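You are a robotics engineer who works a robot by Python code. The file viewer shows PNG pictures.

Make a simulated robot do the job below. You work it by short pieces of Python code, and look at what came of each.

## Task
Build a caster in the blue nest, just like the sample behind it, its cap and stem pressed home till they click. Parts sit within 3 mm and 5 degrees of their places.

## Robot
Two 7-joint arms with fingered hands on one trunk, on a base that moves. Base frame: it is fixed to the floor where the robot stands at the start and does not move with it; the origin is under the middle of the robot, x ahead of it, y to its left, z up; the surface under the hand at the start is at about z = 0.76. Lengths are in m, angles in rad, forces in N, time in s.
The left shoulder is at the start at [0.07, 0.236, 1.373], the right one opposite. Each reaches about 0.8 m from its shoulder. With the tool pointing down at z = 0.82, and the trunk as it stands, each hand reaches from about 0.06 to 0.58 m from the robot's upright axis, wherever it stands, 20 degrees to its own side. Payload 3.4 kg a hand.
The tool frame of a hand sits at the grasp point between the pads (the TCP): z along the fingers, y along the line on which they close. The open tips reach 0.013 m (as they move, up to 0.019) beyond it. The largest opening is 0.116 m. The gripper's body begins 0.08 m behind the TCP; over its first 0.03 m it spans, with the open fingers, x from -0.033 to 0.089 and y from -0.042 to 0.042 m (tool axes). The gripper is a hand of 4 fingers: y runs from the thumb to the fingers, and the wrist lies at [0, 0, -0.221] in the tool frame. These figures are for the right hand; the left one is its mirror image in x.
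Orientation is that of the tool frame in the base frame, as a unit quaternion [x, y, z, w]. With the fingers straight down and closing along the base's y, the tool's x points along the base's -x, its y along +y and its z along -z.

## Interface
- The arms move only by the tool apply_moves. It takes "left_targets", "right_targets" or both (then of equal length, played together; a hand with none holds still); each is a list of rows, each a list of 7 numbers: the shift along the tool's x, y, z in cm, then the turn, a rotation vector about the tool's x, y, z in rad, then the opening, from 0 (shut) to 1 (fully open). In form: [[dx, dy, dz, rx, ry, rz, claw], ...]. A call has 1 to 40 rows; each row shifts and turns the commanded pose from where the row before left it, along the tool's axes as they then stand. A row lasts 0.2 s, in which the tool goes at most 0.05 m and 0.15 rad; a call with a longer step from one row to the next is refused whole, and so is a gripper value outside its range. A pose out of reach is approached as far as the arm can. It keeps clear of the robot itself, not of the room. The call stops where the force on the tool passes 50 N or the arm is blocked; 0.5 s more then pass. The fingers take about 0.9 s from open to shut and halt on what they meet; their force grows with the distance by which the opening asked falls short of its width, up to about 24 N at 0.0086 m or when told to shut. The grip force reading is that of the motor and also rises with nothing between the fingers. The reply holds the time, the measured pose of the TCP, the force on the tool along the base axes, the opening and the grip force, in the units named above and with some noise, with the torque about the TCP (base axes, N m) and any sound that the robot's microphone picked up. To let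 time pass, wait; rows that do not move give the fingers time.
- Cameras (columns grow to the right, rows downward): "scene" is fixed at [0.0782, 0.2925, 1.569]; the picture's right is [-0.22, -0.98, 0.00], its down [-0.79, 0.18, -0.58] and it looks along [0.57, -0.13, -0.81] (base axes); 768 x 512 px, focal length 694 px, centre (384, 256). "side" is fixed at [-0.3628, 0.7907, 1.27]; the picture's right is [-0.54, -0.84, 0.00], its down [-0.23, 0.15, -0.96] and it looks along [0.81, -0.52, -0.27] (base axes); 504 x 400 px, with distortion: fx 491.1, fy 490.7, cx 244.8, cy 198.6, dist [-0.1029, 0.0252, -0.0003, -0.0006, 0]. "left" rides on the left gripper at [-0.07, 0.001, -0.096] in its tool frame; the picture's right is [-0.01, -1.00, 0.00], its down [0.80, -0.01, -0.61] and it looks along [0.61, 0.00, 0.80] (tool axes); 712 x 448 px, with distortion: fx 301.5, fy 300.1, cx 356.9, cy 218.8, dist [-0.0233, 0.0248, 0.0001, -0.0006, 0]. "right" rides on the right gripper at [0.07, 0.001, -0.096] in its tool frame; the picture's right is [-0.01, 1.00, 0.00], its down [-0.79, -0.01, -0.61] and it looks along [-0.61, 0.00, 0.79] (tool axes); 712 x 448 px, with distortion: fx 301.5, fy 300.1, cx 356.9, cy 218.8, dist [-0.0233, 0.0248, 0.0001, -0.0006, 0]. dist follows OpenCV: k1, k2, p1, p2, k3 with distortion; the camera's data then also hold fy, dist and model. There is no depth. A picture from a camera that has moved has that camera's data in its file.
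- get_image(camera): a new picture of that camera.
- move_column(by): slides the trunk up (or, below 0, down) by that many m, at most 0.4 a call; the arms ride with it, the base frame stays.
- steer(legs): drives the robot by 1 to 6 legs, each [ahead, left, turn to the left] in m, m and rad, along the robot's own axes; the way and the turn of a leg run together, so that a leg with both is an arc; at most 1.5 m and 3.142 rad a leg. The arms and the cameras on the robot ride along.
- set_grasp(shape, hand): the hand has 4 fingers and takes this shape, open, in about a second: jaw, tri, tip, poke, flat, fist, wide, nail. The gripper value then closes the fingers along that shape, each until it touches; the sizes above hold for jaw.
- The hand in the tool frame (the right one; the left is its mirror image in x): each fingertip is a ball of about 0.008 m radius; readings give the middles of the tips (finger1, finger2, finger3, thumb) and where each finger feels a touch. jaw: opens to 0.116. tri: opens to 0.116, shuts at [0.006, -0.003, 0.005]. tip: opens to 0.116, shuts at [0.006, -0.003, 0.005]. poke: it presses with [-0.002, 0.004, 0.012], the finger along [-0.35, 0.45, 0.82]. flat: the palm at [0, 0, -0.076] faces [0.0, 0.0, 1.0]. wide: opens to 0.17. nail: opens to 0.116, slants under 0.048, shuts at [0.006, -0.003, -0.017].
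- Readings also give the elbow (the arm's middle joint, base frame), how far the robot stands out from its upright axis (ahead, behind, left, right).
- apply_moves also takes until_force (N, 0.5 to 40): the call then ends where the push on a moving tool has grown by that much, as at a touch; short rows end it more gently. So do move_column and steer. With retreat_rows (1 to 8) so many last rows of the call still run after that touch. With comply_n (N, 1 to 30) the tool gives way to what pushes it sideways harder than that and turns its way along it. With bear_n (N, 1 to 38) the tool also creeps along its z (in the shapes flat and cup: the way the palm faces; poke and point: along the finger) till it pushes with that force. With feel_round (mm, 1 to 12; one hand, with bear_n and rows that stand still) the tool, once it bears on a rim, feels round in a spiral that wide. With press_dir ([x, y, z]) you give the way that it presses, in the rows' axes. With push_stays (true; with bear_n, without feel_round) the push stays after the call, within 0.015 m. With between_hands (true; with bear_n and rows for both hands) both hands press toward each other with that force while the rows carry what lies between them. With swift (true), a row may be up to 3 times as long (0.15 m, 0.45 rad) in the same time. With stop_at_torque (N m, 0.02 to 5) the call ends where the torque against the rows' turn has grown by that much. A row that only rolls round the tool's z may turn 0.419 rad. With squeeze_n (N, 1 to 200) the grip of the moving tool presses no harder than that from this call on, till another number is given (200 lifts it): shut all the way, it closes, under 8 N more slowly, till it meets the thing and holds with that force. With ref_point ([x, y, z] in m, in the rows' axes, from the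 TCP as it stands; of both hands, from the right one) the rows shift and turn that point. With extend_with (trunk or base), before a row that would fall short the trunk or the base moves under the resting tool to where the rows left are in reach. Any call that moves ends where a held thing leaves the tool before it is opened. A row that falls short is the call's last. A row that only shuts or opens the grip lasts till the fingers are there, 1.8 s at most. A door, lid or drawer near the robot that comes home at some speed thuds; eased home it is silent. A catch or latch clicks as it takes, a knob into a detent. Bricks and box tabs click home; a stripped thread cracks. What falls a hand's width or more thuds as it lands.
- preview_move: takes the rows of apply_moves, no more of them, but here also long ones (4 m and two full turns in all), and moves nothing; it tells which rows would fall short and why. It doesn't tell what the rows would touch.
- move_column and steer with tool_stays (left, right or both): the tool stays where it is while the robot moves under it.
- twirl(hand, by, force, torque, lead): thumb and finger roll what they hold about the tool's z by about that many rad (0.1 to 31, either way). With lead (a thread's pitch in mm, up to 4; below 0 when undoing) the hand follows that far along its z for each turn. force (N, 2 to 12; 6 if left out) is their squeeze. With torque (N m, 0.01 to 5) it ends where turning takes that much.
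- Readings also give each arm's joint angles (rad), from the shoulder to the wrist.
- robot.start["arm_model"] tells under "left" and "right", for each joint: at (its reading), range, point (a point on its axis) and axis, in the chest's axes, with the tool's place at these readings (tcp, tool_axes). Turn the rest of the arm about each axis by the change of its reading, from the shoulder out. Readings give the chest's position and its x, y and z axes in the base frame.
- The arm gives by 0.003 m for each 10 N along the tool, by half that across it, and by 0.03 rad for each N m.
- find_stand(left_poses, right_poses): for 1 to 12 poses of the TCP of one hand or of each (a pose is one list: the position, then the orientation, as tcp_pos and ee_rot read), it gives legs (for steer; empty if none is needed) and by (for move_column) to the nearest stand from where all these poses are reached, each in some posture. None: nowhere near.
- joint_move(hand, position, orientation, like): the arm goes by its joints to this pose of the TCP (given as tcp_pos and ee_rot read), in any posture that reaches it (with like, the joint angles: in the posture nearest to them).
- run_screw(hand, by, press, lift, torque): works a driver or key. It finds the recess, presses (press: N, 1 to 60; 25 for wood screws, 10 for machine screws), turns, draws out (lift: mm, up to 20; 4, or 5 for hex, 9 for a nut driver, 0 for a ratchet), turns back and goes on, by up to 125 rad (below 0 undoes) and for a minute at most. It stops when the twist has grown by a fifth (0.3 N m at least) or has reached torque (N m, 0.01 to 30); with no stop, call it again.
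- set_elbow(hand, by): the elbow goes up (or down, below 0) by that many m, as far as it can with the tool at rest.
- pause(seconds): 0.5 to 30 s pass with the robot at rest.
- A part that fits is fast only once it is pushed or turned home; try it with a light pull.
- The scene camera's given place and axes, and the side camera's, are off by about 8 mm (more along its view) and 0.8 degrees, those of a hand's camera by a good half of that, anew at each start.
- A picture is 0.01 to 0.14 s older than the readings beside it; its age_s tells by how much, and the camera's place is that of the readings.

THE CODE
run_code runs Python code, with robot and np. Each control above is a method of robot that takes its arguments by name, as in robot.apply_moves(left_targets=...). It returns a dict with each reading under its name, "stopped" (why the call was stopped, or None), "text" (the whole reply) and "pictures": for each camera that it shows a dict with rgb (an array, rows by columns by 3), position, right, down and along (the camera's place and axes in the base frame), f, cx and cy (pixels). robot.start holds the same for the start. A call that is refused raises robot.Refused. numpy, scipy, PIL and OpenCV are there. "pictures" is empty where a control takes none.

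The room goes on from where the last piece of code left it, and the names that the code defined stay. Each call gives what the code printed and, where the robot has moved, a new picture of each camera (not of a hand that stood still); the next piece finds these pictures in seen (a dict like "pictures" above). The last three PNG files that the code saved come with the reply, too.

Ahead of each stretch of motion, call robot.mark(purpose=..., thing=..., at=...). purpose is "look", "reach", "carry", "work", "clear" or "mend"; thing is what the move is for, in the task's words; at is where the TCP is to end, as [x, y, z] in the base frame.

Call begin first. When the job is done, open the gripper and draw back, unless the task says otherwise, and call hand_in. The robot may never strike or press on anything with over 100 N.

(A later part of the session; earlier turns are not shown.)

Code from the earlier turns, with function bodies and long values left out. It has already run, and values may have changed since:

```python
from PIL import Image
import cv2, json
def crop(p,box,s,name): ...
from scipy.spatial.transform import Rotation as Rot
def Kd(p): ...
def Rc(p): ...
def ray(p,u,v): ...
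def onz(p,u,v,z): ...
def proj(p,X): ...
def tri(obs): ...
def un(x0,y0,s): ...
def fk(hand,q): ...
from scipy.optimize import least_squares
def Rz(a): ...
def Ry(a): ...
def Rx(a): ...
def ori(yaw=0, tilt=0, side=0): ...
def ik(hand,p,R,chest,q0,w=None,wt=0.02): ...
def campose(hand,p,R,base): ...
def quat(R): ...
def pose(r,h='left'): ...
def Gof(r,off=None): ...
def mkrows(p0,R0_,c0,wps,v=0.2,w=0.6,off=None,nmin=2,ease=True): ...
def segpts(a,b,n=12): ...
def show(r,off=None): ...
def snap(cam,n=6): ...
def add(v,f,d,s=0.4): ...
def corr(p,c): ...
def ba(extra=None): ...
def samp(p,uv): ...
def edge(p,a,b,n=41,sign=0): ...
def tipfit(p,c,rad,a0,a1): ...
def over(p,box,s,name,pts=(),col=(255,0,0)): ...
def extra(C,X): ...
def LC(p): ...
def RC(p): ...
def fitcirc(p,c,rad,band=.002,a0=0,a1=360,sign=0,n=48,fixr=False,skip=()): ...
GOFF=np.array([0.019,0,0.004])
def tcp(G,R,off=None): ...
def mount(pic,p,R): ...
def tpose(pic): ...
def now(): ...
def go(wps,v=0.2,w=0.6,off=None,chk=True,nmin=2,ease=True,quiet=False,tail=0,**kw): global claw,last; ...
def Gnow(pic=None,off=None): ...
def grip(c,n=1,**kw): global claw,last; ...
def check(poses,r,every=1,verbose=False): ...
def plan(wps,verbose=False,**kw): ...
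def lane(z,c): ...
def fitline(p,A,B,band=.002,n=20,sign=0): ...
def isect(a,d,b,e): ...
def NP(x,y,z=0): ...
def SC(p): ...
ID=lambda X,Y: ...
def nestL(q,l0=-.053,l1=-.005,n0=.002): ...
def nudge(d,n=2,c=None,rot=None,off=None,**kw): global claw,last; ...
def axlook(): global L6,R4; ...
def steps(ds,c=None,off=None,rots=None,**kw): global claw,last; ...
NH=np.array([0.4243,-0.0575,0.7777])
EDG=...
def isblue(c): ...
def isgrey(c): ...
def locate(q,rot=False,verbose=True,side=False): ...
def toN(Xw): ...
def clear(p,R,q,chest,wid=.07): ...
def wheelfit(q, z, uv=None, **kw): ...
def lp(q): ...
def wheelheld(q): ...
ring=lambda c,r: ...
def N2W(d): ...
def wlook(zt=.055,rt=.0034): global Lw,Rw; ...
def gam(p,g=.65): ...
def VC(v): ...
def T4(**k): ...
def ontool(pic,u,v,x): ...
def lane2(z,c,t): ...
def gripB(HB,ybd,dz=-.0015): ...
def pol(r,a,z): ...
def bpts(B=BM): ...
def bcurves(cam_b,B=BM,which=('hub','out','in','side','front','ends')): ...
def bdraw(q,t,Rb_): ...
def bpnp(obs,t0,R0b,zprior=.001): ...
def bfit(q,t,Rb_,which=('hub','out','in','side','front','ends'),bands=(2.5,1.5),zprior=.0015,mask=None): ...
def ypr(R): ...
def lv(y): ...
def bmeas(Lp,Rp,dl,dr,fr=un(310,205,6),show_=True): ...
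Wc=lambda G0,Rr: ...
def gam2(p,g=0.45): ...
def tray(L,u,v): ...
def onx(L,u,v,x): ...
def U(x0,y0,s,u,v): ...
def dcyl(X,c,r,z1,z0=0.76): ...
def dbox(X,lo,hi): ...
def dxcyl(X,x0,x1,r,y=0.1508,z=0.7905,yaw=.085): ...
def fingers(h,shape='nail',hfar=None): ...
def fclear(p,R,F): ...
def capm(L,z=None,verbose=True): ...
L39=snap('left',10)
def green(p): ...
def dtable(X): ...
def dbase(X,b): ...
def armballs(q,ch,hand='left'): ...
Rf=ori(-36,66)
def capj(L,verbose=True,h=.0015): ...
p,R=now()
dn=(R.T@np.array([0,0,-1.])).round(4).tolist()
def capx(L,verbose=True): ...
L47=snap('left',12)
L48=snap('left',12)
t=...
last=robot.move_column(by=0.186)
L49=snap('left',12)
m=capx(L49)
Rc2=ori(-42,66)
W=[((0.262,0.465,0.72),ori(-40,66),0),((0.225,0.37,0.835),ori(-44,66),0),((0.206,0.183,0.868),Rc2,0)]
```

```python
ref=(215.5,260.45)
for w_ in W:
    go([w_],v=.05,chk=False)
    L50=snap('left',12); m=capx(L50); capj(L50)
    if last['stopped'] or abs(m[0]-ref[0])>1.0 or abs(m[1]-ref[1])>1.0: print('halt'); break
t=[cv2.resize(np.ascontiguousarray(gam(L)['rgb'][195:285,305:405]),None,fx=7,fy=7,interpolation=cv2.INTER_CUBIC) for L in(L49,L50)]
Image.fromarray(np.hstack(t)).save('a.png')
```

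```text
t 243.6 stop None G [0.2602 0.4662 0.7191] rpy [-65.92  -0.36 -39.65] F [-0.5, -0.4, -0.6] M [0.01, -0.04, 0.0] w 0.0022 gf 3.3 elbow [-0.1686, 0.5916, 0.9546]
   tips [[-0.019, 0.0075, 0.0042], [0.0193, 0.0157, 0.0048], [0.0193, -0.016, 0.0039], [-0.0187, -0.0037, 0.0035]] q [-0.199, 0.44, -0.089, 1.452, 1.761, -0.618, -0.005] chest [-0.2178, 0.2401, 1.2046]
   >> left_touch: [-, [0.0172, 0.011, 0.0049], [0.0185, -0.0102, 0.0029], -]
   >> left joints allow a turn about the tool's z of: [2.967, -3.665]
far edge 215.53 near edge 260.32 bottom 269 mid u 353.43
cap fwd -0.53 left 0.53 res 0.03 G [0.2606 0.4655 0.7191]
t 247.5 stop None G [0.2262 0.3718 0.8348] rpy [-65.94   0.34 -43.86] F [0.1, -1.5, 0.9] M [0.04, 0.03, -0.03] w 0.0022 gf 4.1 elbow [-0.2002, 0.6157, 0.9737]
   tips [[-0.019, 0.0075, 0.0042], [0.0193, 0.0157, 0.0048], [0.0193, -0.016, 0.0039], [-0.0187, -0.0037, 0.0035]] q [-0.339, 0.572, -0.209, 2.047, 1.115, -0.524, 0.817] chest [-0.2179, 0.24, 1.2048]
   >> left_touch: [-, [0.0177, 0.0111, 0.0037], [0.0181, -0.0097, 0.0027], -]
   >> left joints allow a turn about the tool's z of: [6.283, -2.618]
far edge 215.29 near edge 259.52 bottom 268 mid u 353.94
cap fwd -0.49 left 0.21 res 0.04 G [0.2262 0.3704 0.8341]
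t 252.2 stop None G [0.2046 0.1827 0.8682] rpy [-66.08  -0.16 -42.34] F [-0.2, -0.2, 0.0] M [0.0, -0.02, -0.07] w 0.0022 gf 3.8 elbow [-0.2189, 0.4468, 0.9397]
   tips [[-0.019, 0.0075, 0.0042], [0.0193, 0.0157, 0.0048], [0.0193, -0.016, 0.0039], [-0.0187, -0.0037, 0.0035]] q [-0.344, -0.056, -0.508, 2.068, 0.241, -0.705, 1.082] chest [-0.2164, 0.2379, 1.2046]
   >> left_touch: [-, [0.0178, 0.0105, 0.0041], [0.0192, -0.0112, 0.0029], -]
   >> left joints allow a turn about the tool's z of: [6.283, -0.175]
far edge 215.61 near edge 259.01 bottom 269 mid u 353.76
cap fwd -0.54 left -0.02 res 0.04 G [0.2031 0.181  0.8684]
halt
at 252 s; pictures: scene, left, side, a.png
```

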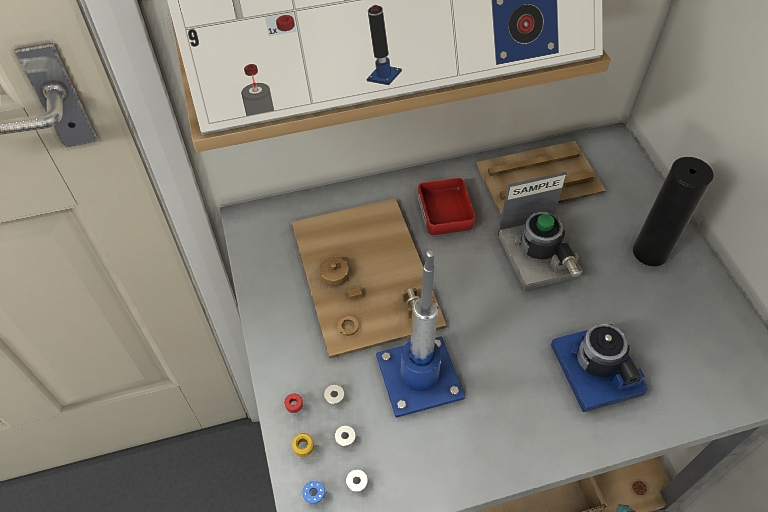

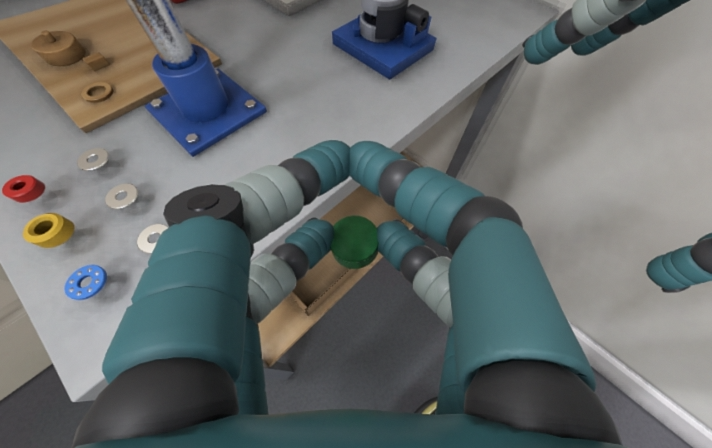

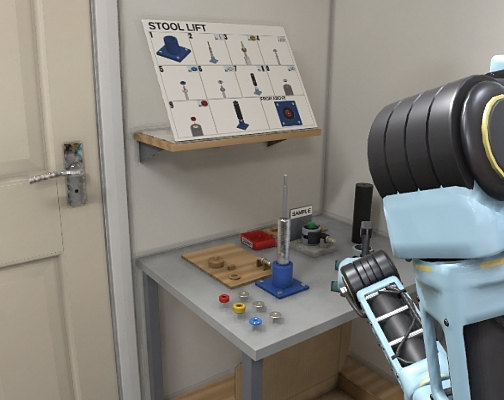

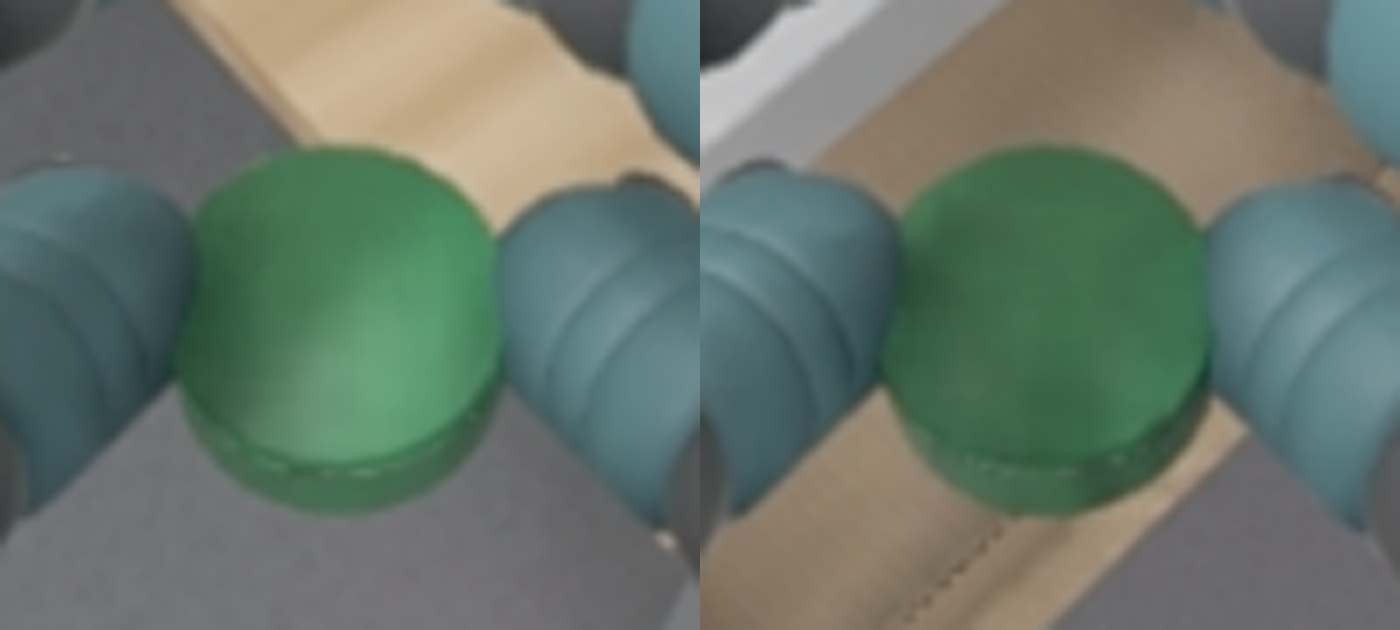

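```python
bx,by,hd=last['robot x, y, heading']; print(bx,by,hd)
last=robot.steer(legs=[[0.218,-0.234,0.0]]); show(last); print(last['robot x, y, heading'],last['right_tcp_pos'])
L51=snap('left',12); capx(L51); capj(L51); q=locate(LC(L51)); R51=snap('right',12)
over(gam(L51),(226,150,486,400),5,'a.png',list(q['pts'])); crop(gam2(R51,.7),(310,240,450,400),7,'b.png')
```

```text
-0.2178 0.2399 0.001
t 254.5 stop None G [ 0.4175 -0.0534  0.8687] rpy [-66.24  -0.14 -42.5 ] F [-0.1, 0.5, 0.1] M [0.01, 0.0, -0.01] w 0.0022 gf 4.4 elbow [-0.0038, 0.208, 0.9396]
   tips [[-0.019, 0.0075, 0.0042], [0.0193, 0.0157, 0.0048], [0.0193, -0.016, 0.0039], [-0.0187, -0.0037, 0.0035]] q [-0.344, -0.056, -0.508, 2.07, 0.239, -0.705, 1.082] chest [-0.0067, 0.0043, 1.2038]
   >> left_touch: [-, [0.0181, 0.0111, 0.0038], [0.0185, -0.0108, 0.0033], -]
[-0.0052, -0.0004, 0.001] [0.361, -0.1976, 0.8756]
far edge 215.34 near edge 268.80 bottom 269 mid u 354.43
cap fwd -0.49 left 0.01 res 0.03 G [ 0.4176 -0.0548  0.8688]
locate [38  0  0 38] [ 1.37 -1.63 -0.18 -0.17 -0.13  1.19] res mm 0.06
at 255 s; pictures: scene, right, left, side, a.png, b.png
```

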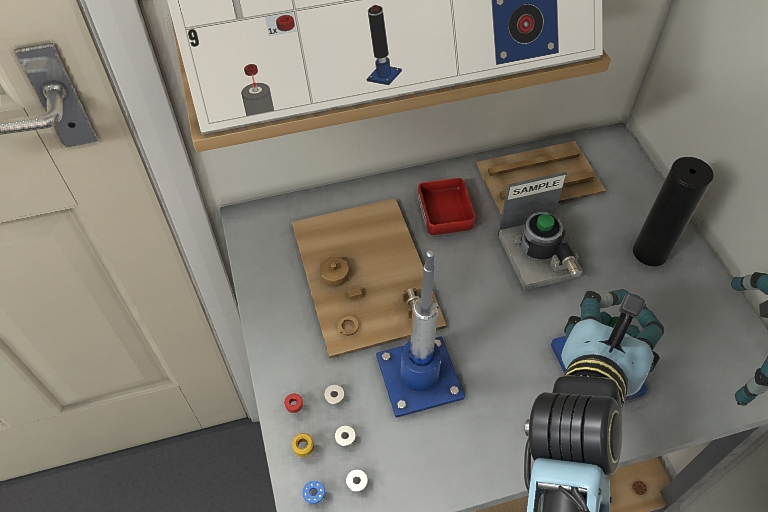

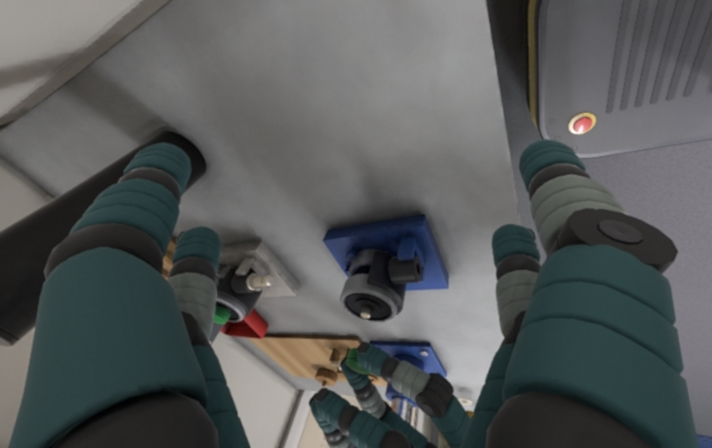

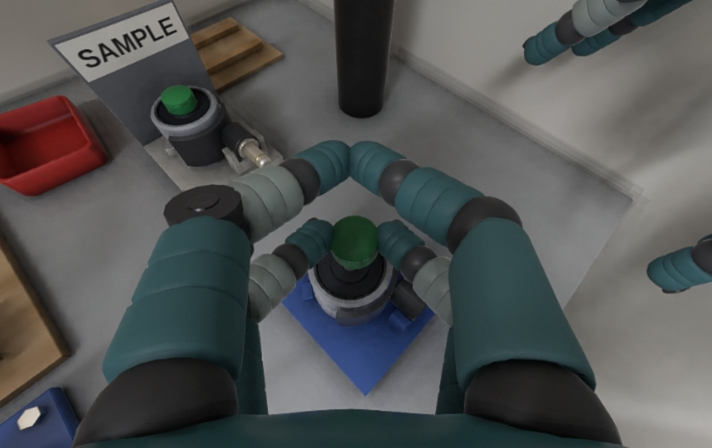

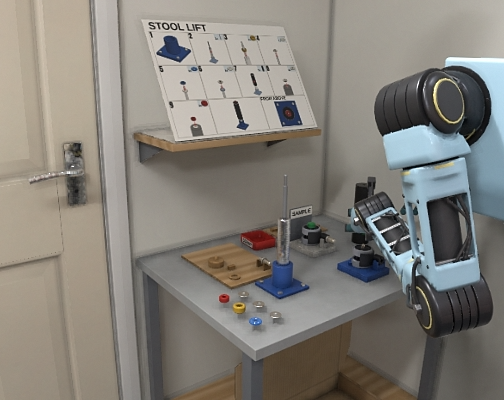

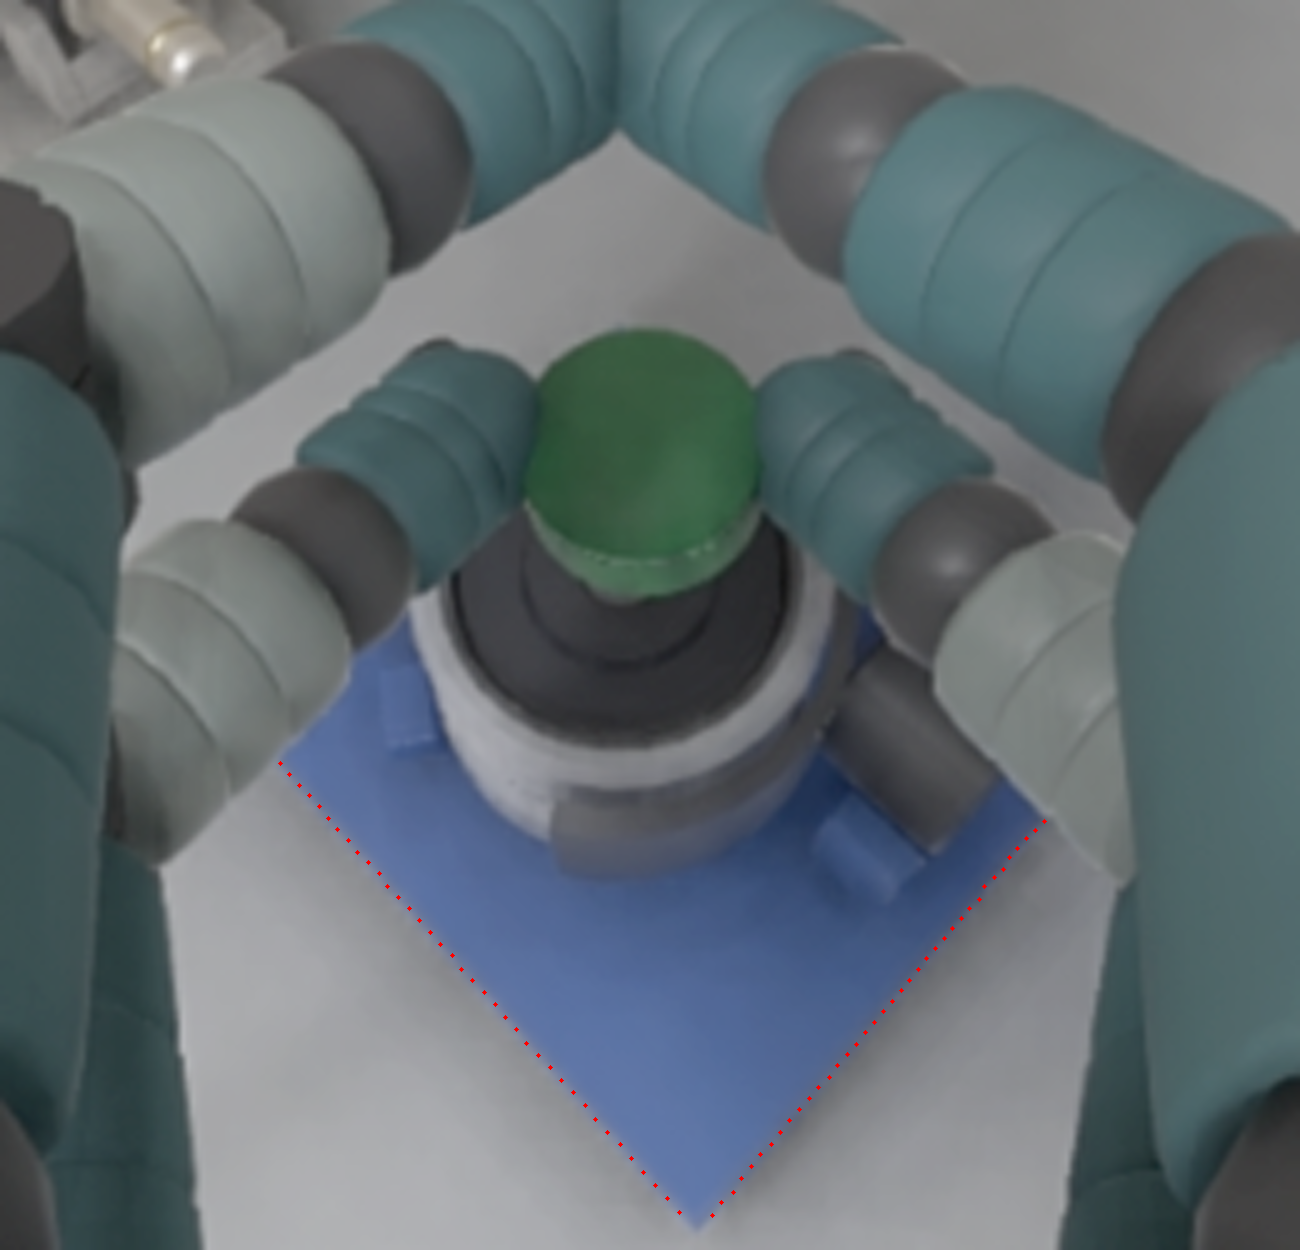

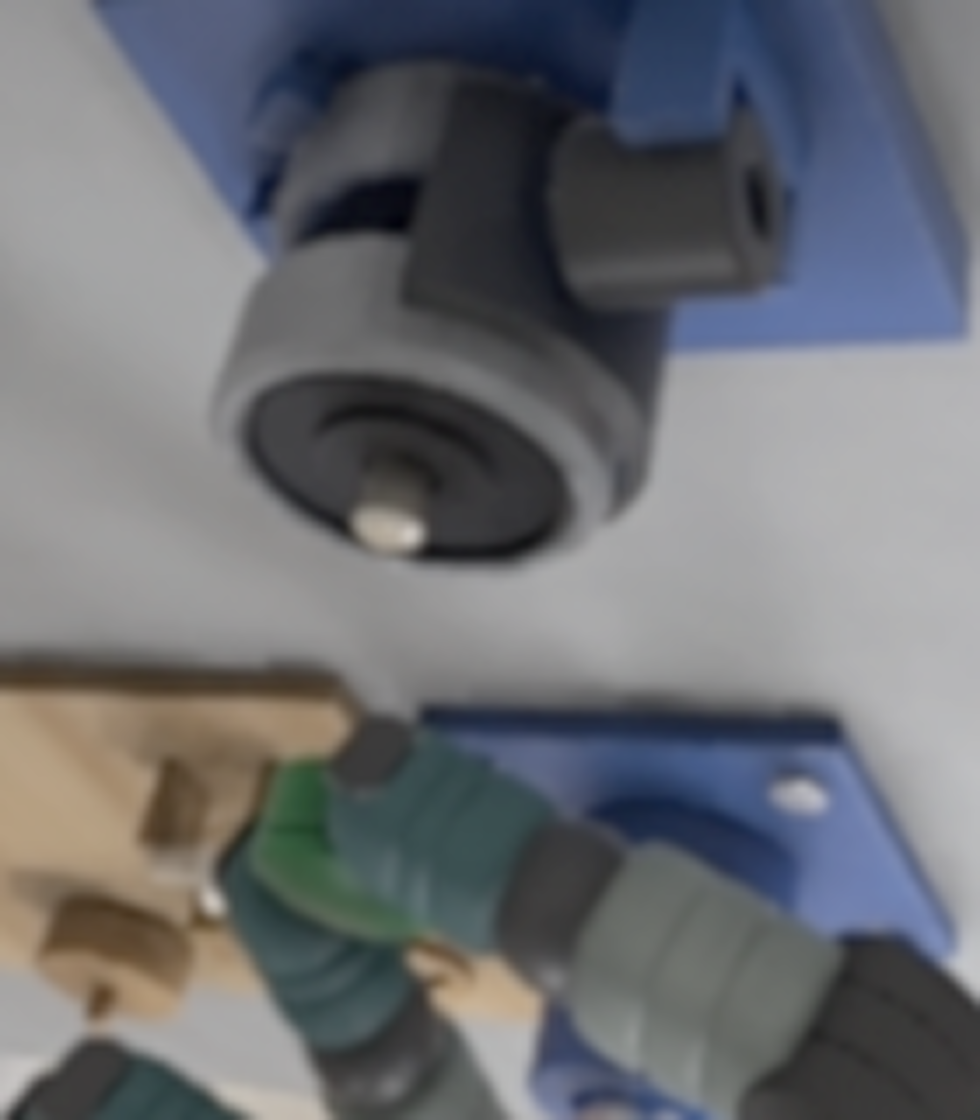

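```python
q39=locate(LC(L39))
zw=NH[2]+.048
cw,rw,res,pts=fitcirc(q39,NP(0,0,.048),0.0213,band=.0012,n=72,sign=0,skip=((25,110),(190,275))); print(toN(cw).round(2),rw*1000,res)
co,ro,res,pts2=fitcirc(q39,NP(0,0,.047),0.025,band=.0012,n=72,skip=((25,110),(190,275))); print(toN(co).round(2),ro*1000,res)
over(gam(L39),(290,210,420,340),8,'a.png',pts+pts2)
```

```text
locate [32  8  0 27] [ 2.15 -0.47  2.37  0.02 -0.06 -3.37] res mm 0.05
[-0.27 -0.41 48.  ] 21.42383118533544 0.03097788201097615
[-0.28 -0.45 47.  ] 24.88382906796991 0.027868286544856936
at 255 s; pictures: a.png
```

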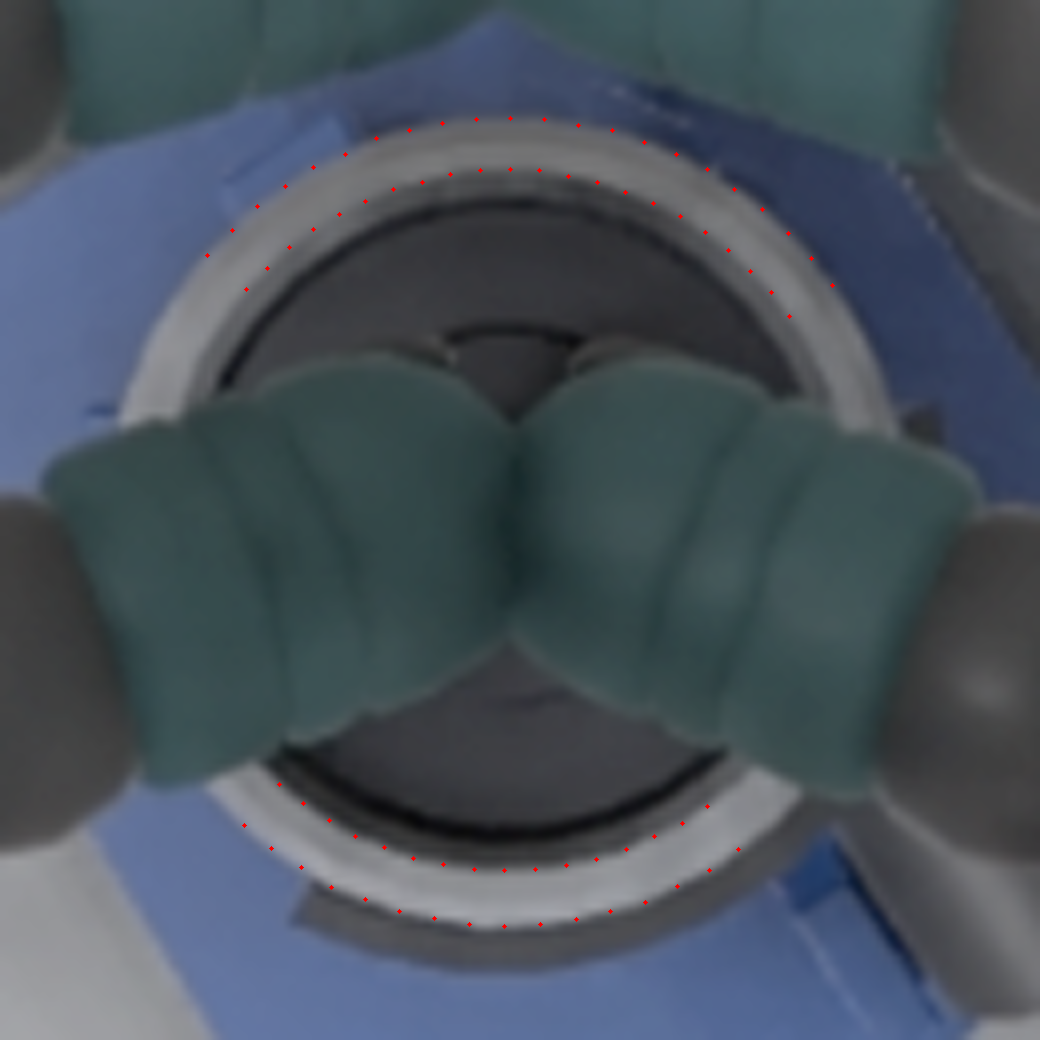

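```python
WC=cw.copy(); WR=rw
def locate2(L,arcs,verbose=True,cam=LC,side=False):
    q=locate(cam(L),verbose=False,side=side); P0=np.array(cam(L)['position'])
    ob=[]
    for u in q['pts']:
        X=onz(q,*u,NH[2]); best=None
        for a,b in EDG:
            A,B=NP(*a),NP(*b); d=(B-A)/np.linalg.norm(B-A); nn=np.array([-d[1],d[0],0]); e=abs((X-A)@nn)
            if best is None or e<best[0]: best=(e,A,nn)
        ob.append((u,best[1],best[2]))
    for band in (.002,.001):
        wp=[]
        for a0,a1 in arcs:
            for a in np.arange(a0,a1,4.):
                d=np.array([np.cos(np.radians(a)),np.sin(np.radians(a)),0]); uv=proj(q,[WC+d*(WR-band),WC+d*(WR+band)]); wp.append(edge(q,uv[0],uv[1],sign=1)[0])
        r1=np.array([ray(q,*o[0])[1] for o in ob]); r2=np.array([ray(q,*u)[1] for u in wp]); As=np.array([o[1] for o in ob]); Ns=np.array([o[2] for o in ob]); o0=np.array(q['position'])
        def f(x):
            o=o0+x[:3]; Rr=Rot.from_rotvec(x[3:]); a=Rr.apply(r1); b=Rr.apply(r2)
            W1=o+a*((NH[2]-o[2])/a[:,2])[:,None]; W2=o+b*((WC[2]-o[2])/b[:,2])[:,None]
            return np.r_[((W1-As)*Ns).sum(1)/.0002,(np.linalg.norm(W2[:,:2]-WC[:2],axis=1)-WR)/.0001,(o-P0)/.003,x[3:]/np.array([.002,.002,.004])]
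        s=least_squares(f,np.zeros(6),loss='soft_l1',x_scale=.001); x=s.x
        q=dict(q); q['position']=o0+x[:3]; q['right'],q['down'],q['along']=Rot.from_rotvec(x[3:]).apply(Rc(q))
    q['wp']=wp
    if verbose: print('locate2 shift',((q['position']-P0)*1000).round(2),'res edges %.2f rim %.2f'%(np.median(np.abs(s.fun[:len(ob)]))*.2,np.median(np.abs(s.fun[len(ob):-6]))*.1))
    return q
def capoff(L,arcs):
    q=locate2(L,arcs); p,R=lp(q); G=p+R@GOFF; yaw=np.degrees(np.arctan2(-R[0,1],R[1,1]))
    c,r_,res,pts=fitcirc(q,G+[0,0,.0015],0.011,band=.002,n=40,a0=yaw-55,a1=yaw+55,fixr=True)
    d=(WC-c)*1000; print('cap->axle world mm',d[:2].round(2),'cap bottom over nest %.1f'%((c[2]-.0092-NH[2])*1000),'res %.2f'%res,'G',G.round(4))
    return d/1000,c,q,pts
d,c,q,pts=capoff(L51,[(50,225)])
over(gam(L51),(286,200,426,340),8,'a.png',pts+q['wp'])
```

```text
locate2 shift [ 1.09 -1.49  3.26] res edges 0.06 rim 0.05
cap->axle world mm [ 5.43 -1.98] cap bottom over nest 86.8 res 0.03 G [ 0.419  -0.0563  0.8722]
at 255 s; pictures: a.png
```

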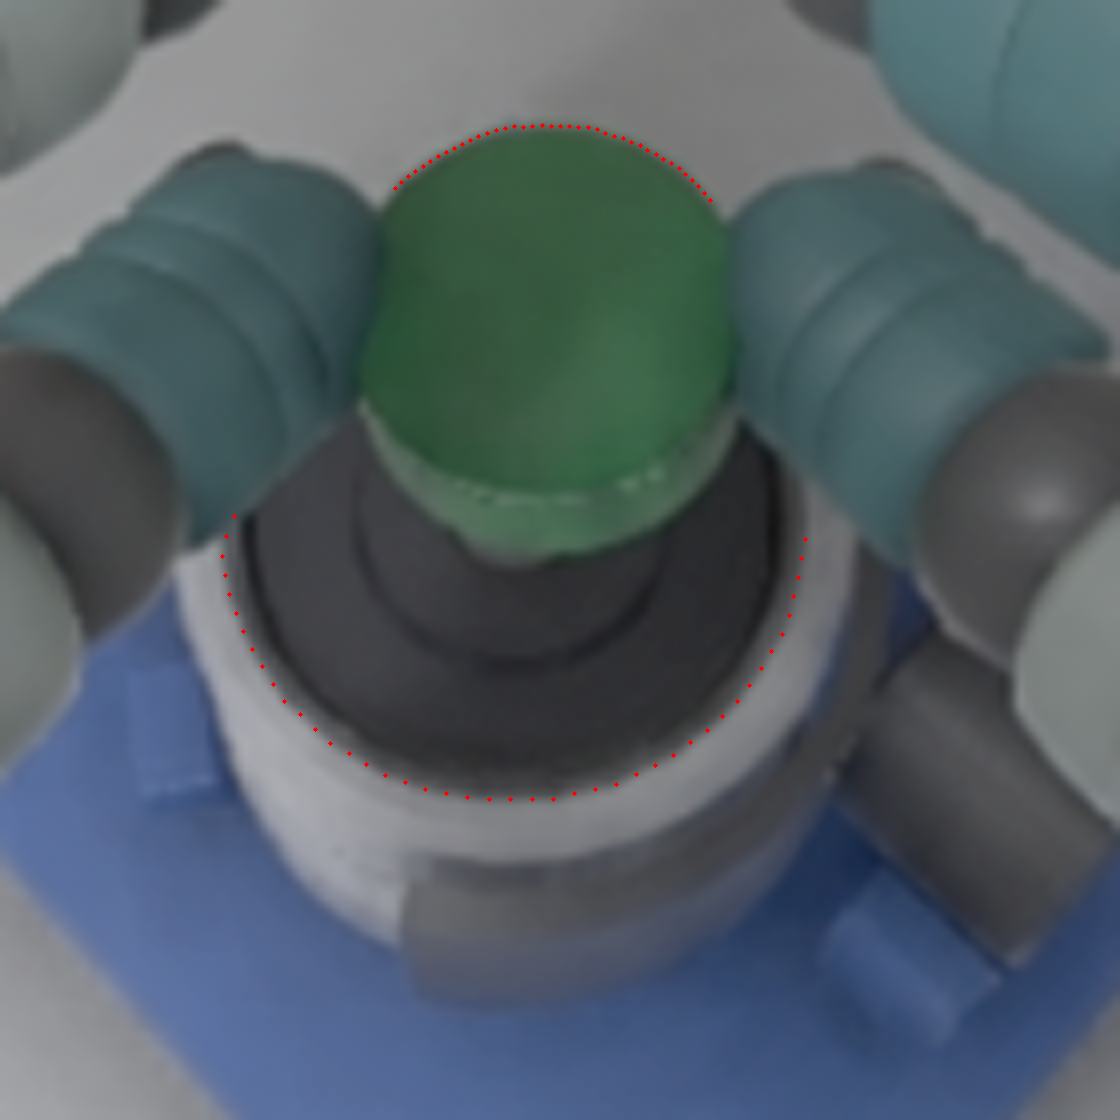

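```python
tot=np.array([d[0],d[1],-0.0275]); w_=np.array([.08,.17,.22,.22,.18,.09,.04]); wl=np.array([.15,.3,.3,.2,.05,0,0])
steps([(tot[0]*a,tot[1]*a,tot[2]*b) for a,b in zip(wl,w_)])
L52=snap('left',12); d,c,q,pts=capoff(L52,[(85,190)])
over(gam(L52),(286,190,426,330),8,'a.png',pts+q['wp'])
R52=snap('right',12); qr=locate(RC(R52),side=True); cb=c-[0,0,.0092]
ring=lambda c,r,n=36:[c+r*np.array([np.cos(a),np.sin(a),0]) for a in np.linspace(0,2*np.pi,n,endpoint=False)]
over(gam2(R52,.7),(325,270,425,370),11,'b.png',list(proj(qr,ring(c,.011)))+list(proj(qr,ring(WC,WR))))
```

```text
t 257.2 stop None G [ 0.4242 -0.0557  0.8387] rpy [-65.97  -0.14 -42.45] F [-0.4, 0.0, 0.5] M [-0.01, 0.0, 0.03] w 0.0022 gf 4.3 elbow [0.005, 0.2169, 0.9384]
   tips [[-0.019, 0.0075, 0.0042], [0.0193, 0.0157, 0.0048], [0.0193, -0.016, 0.0039], [-0.0187, -0.0037, 0.0035]] q [-0.316, -0.035, -0.503, 1.967, 0.288, -0.616, 1.059] chest [-0.0037, 0.0019, 1.2044]
   >> left_touch: [-, [0.0174, 0.0104, 0.0043], [0.0177, -0.0112, 0.0027], -]
   >> left joints allow a turn about the tool's z of: [6.283, -0.175]
   asked [  5.43  -1.98 -27.5 ] true [  3.77  -0.75 -28.23] turn [ 0.05 -0.01  0.06] now [ 0.4215 -0.0556  0.8404]
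locate2 shift [ 2.55 -2.05  2.24] res edges 0.04 rim 0.02
cap->axle world mm [ 0.2  -0.16] cap bottom over nest 57.2 res 0.22 G [ 0.4239 -0.0579  0.8426]
locate [17 28  5  0] [-0.19 -1.61  0.66  0.57 -0.21 -3.95] res mm 0.05
at 257 s; pictures: scene, left, side, a.png, b.png
```

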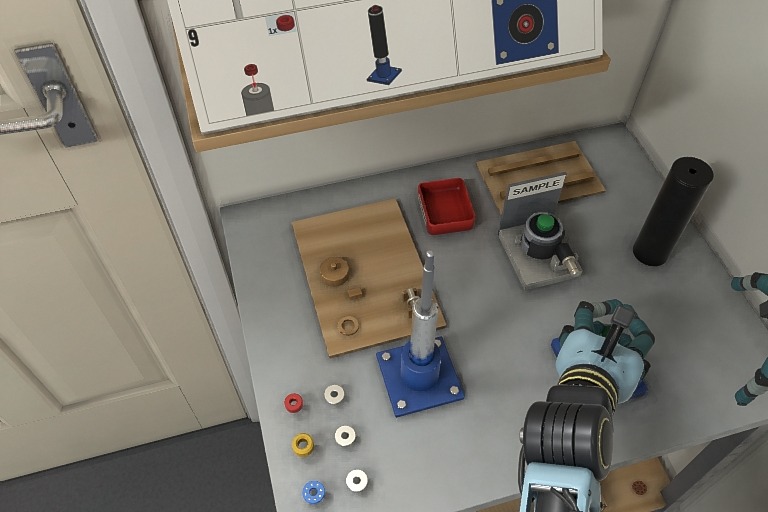

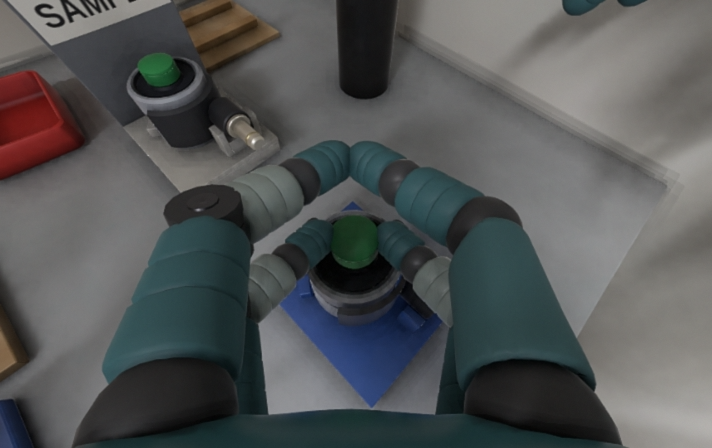

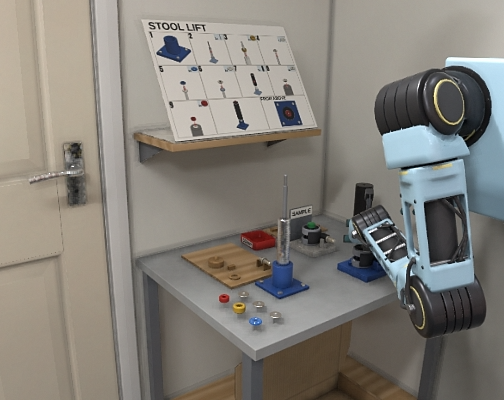

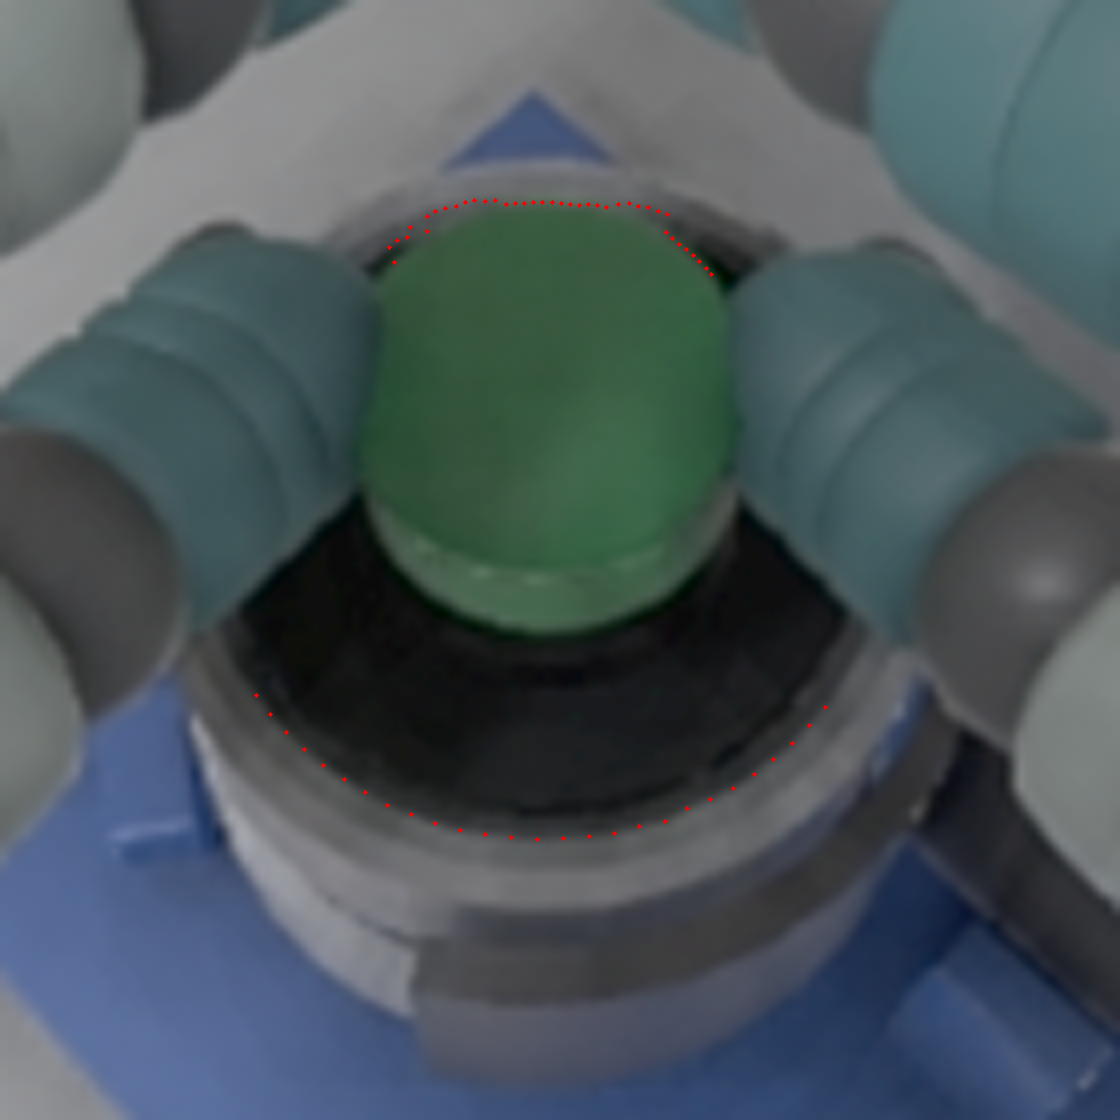

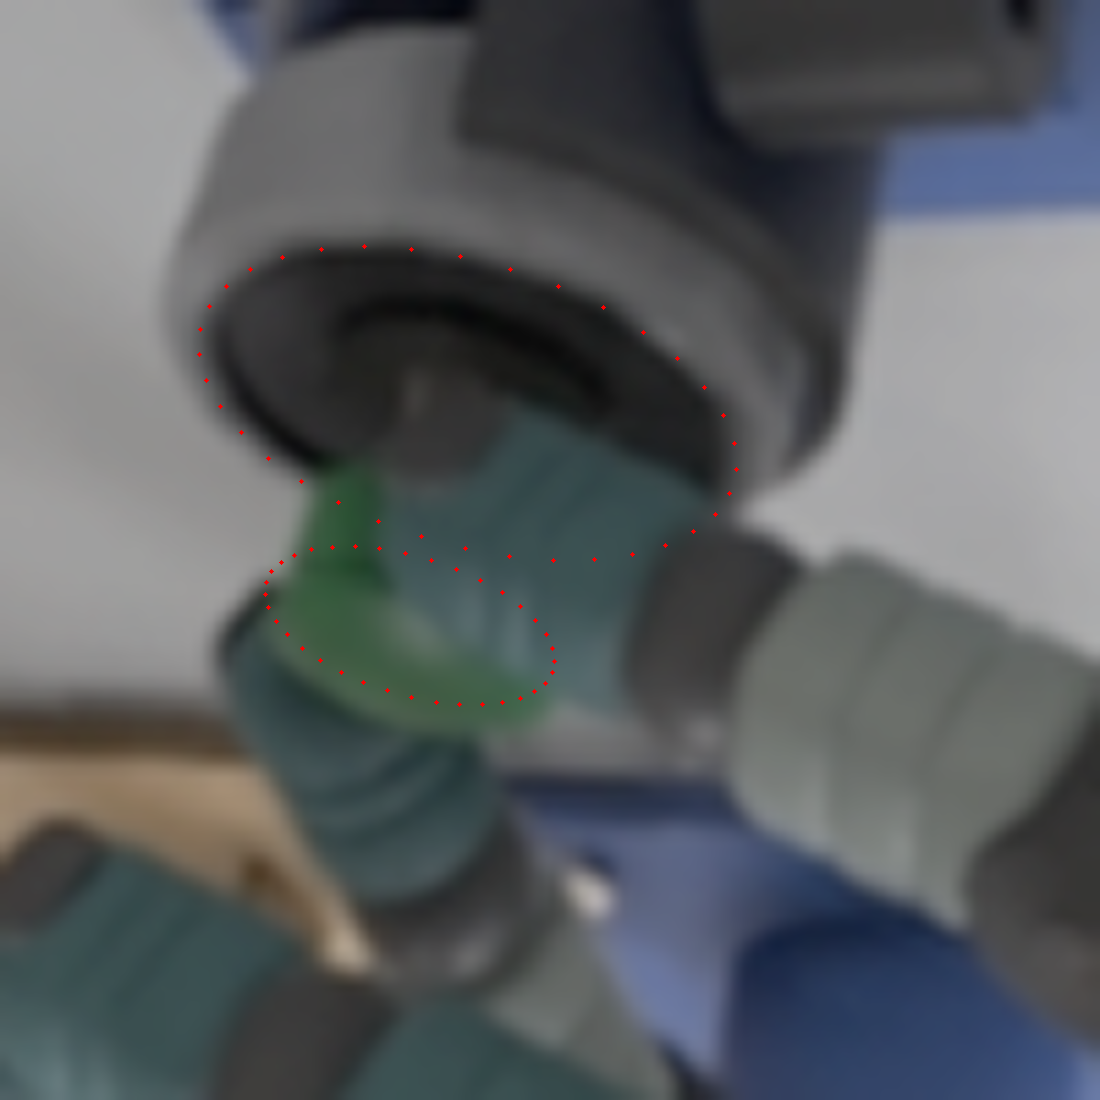

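```python
def gedge(q,a,b,n=41):
    uv=np.linspace(a,b,n); c=samp(q,uv).astype(float); g=c[:,1]-.5*(c[:,0]+c[:,2])-.5*np.maximum(c[:,2]-c[:,0],0)
    hi,lo=g[:6].mean(),g[-6:].mean(); t=np.clip((g-lo)/(hi-lo+1e-6),0,1).sum()-.5
    return np.array(a)+(np.array(b)-a)*t/(n-1),hi-lo
def capfit(ql,qr,c0,aL,aR,r=.0109):
    c=np.array(c0,float)
    for band in (.003,.002):
        obs=[]
        for q,(a0,a1) in ((ql,aL),(qr,aR)):
            for a in np.linspace(a0,a1,20):
                dd=np.array([np.cos(np.radians(a)),np.sin(np.radians(a)),0]); bb=band*(1 if q is ql else 1.6); uv=proj(q,[c+dd*(r-bb),c+dd*(r+bb)]); e,m=gedge(q,uv[0],uv[1]); obs.append((q,e))
        s=least_squares(lambda x:[(np.linalg.norm(onz(q,*e,x[2])[:2]-x[:2])-r)*1000 for q,e in obs],c,loss='soft_l1',f_scale=.15,x_scale=.001); c=s.x
    return c,obs,np.median(np.abs(s.fun[:20])),np.median(np.abs(s.fun[20:]))
ql=locate2(L52,[(85,190)]); qr=locate2(R52,[(-170,20)],cam=RC,side=True)
c,obs,r1,r2=capfit(ql,qr,c+[0,0,.0015],(-42-50,-42+50),(30,140)); print(toN(c),r1,r2,'d',((WC-c)*1000).round(2),'G',toN(lp(ql)[0]+lp(ql)[1]@GOFF))
over(gam(L52),(306,200,406,290),11,'a.png',[e for q,e in obs[:20]])
over(gam2(R52,.7),(325,270,425,370),11,'b.png',[e for q,e in obs[20:]]+qr['wp']+list(proj(qr,ring(c,.0109,18))))
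```

```text
locate2 shift [ 2.55 -2.05  2.24] res edges 0.04 rim 0.02
locate2 shift [-0.8  -2.12  2.71] res edges 0.09 rim 0.06
[-1.19  0.57 68.62] 0.07912900647265905 0.0713670491110964 d [  0.98  -0.92 -20.62] G [-0.42 -0.36 64.9 ]
at 257 s; pictures: a.png, b.png
```

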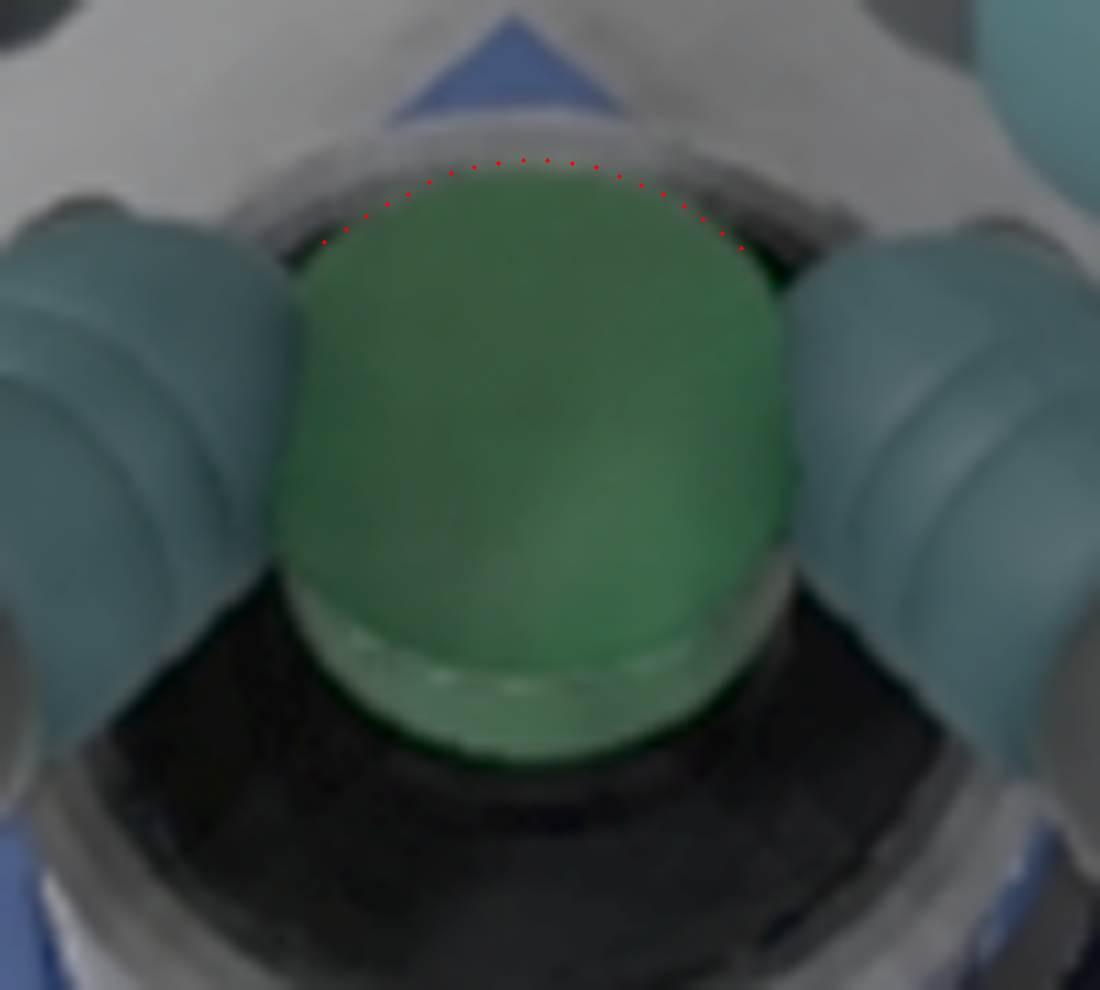

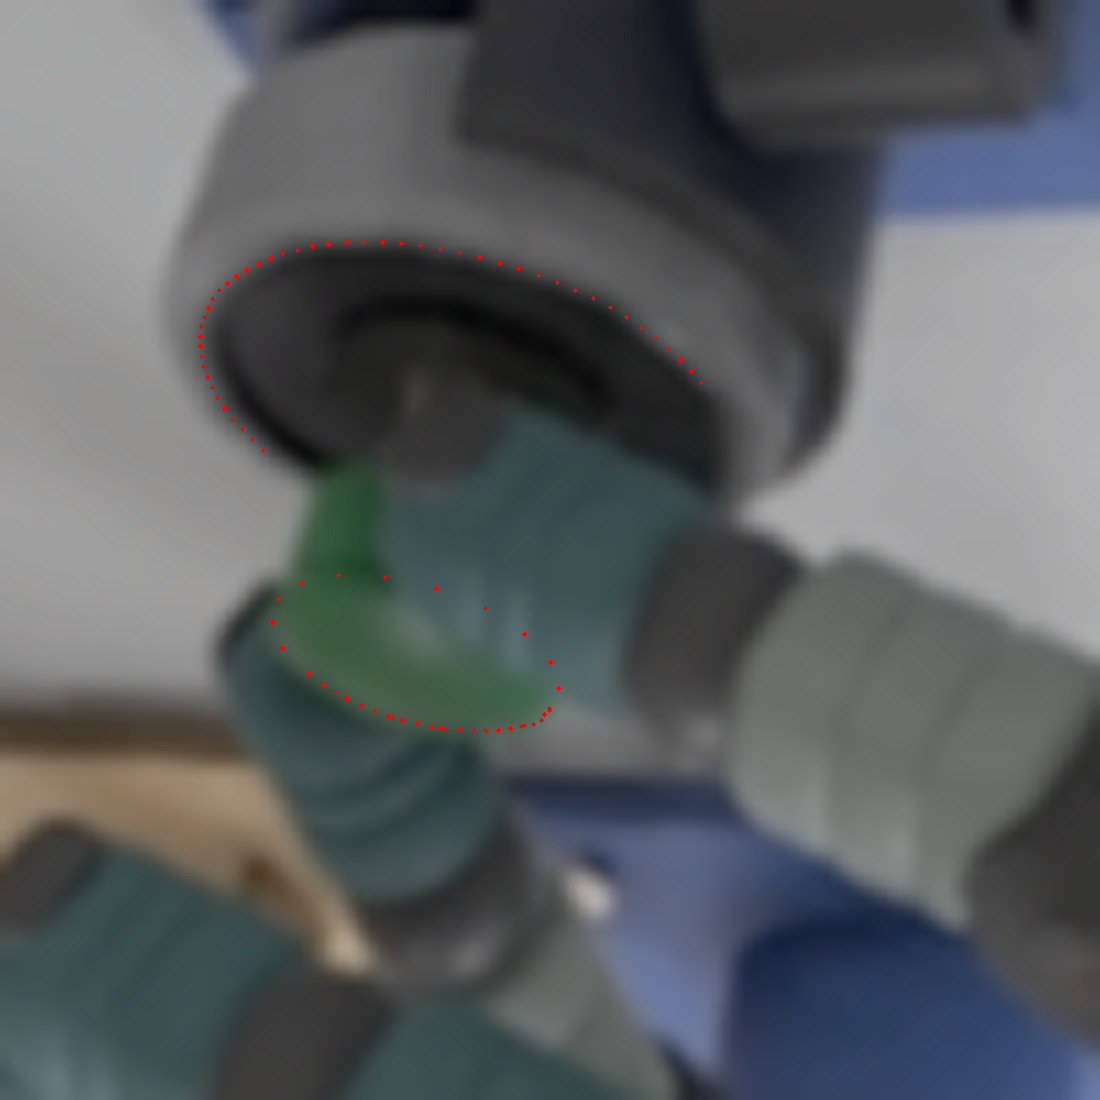

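```python
def capboth(c0):
    global L53,R53
    L53=snap('left',12); R53=snap('right',12)
    ql=locate2(L53,[(85,190)]); qr=locate2(R53,[(-150,20)],cam=RC,side=True)
    c,obs,r1,r2=capfit(ql,qr,c0,(-42-50,-42+50),(30,140)); G=lp(ql)[0]+lp(ql)[1]@GOFF
    print('cap top',toN(c),'res %.2f %.2f'%(r1,r2),'d',((WC-c)*1000).round(2)[:2],'G',toN(G),'left only d',((WC-G)[:2]*1000+.5*np.array([.74,-.67])).round(2)); capx(L53)
    over(gam(L53),(296,190,416,320),8,'a.png',[e for q,e in obs[:20]]+ql['wp'])
    over(gam2(R53,.7),(325,270,425,370),11,'b.png',[e for q,e in obs[20:]]+qr['wp'])
    return c
steps([(.0006,-.0005,-.001),(.0002,-.0002,-.001),(0,0,-.0005)])
c=capboth(c+[.0008,-.0007,-.0025])
```

```text
t 257.8 stop None G [ 0.4243 -0.0567  0.839 ] rpy [-65.97  -0.14 -42.45] F [0.0, -1.2, -0.1] M [0.02, 0.01, -0.01] w 0.0022 gf 3.7 elbow [0.0052, 0.2154, 0.9386]
   tips [[-0.019, 0.0075, 0.0042], [0.0193, 0.0157, 0.0048], [0.0193, -0.016, 0.0039], [-0.0187, -0.0037, 0.0035]] q [-0.312, -0.033, -0.503, 1.958, 0.291, -0.611, 1.059] chest [-0.0036, 0.0019, 1.2044]
   >> left_touch: [-, [0.0172, 0.0111, 0.0045], [0.0182, -0.0113, 0.0025], -]
   >> left joints allow a turn about the tool's z of: [6.283, -0.175]
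   asked [ 0.8 -0.7 -2.5] true [ 2.73 -0.51 -1.45] turn [-0.01  0.08  0.01] now [ 0.4243 -0.0562  0.8389]
locate2 shift [ 0.73 -1.61  1.93] res edges 0.06 rim 0.03
locate2 shift [-0.95 -0.63  2.46] res edges 0.07 rim 0.04
cap top [-0.17  0.32 66.69] res 0.03 0.08 d [-0.05 -0.74] G [ 0.63 -0.49 63.17] left only d [-0.53 -0.3 ]
far edge 214.19 near edge 268.24 bottom 269 mid u 354.31
at 258 s; pictures: scene, side, a.png, b.png
```

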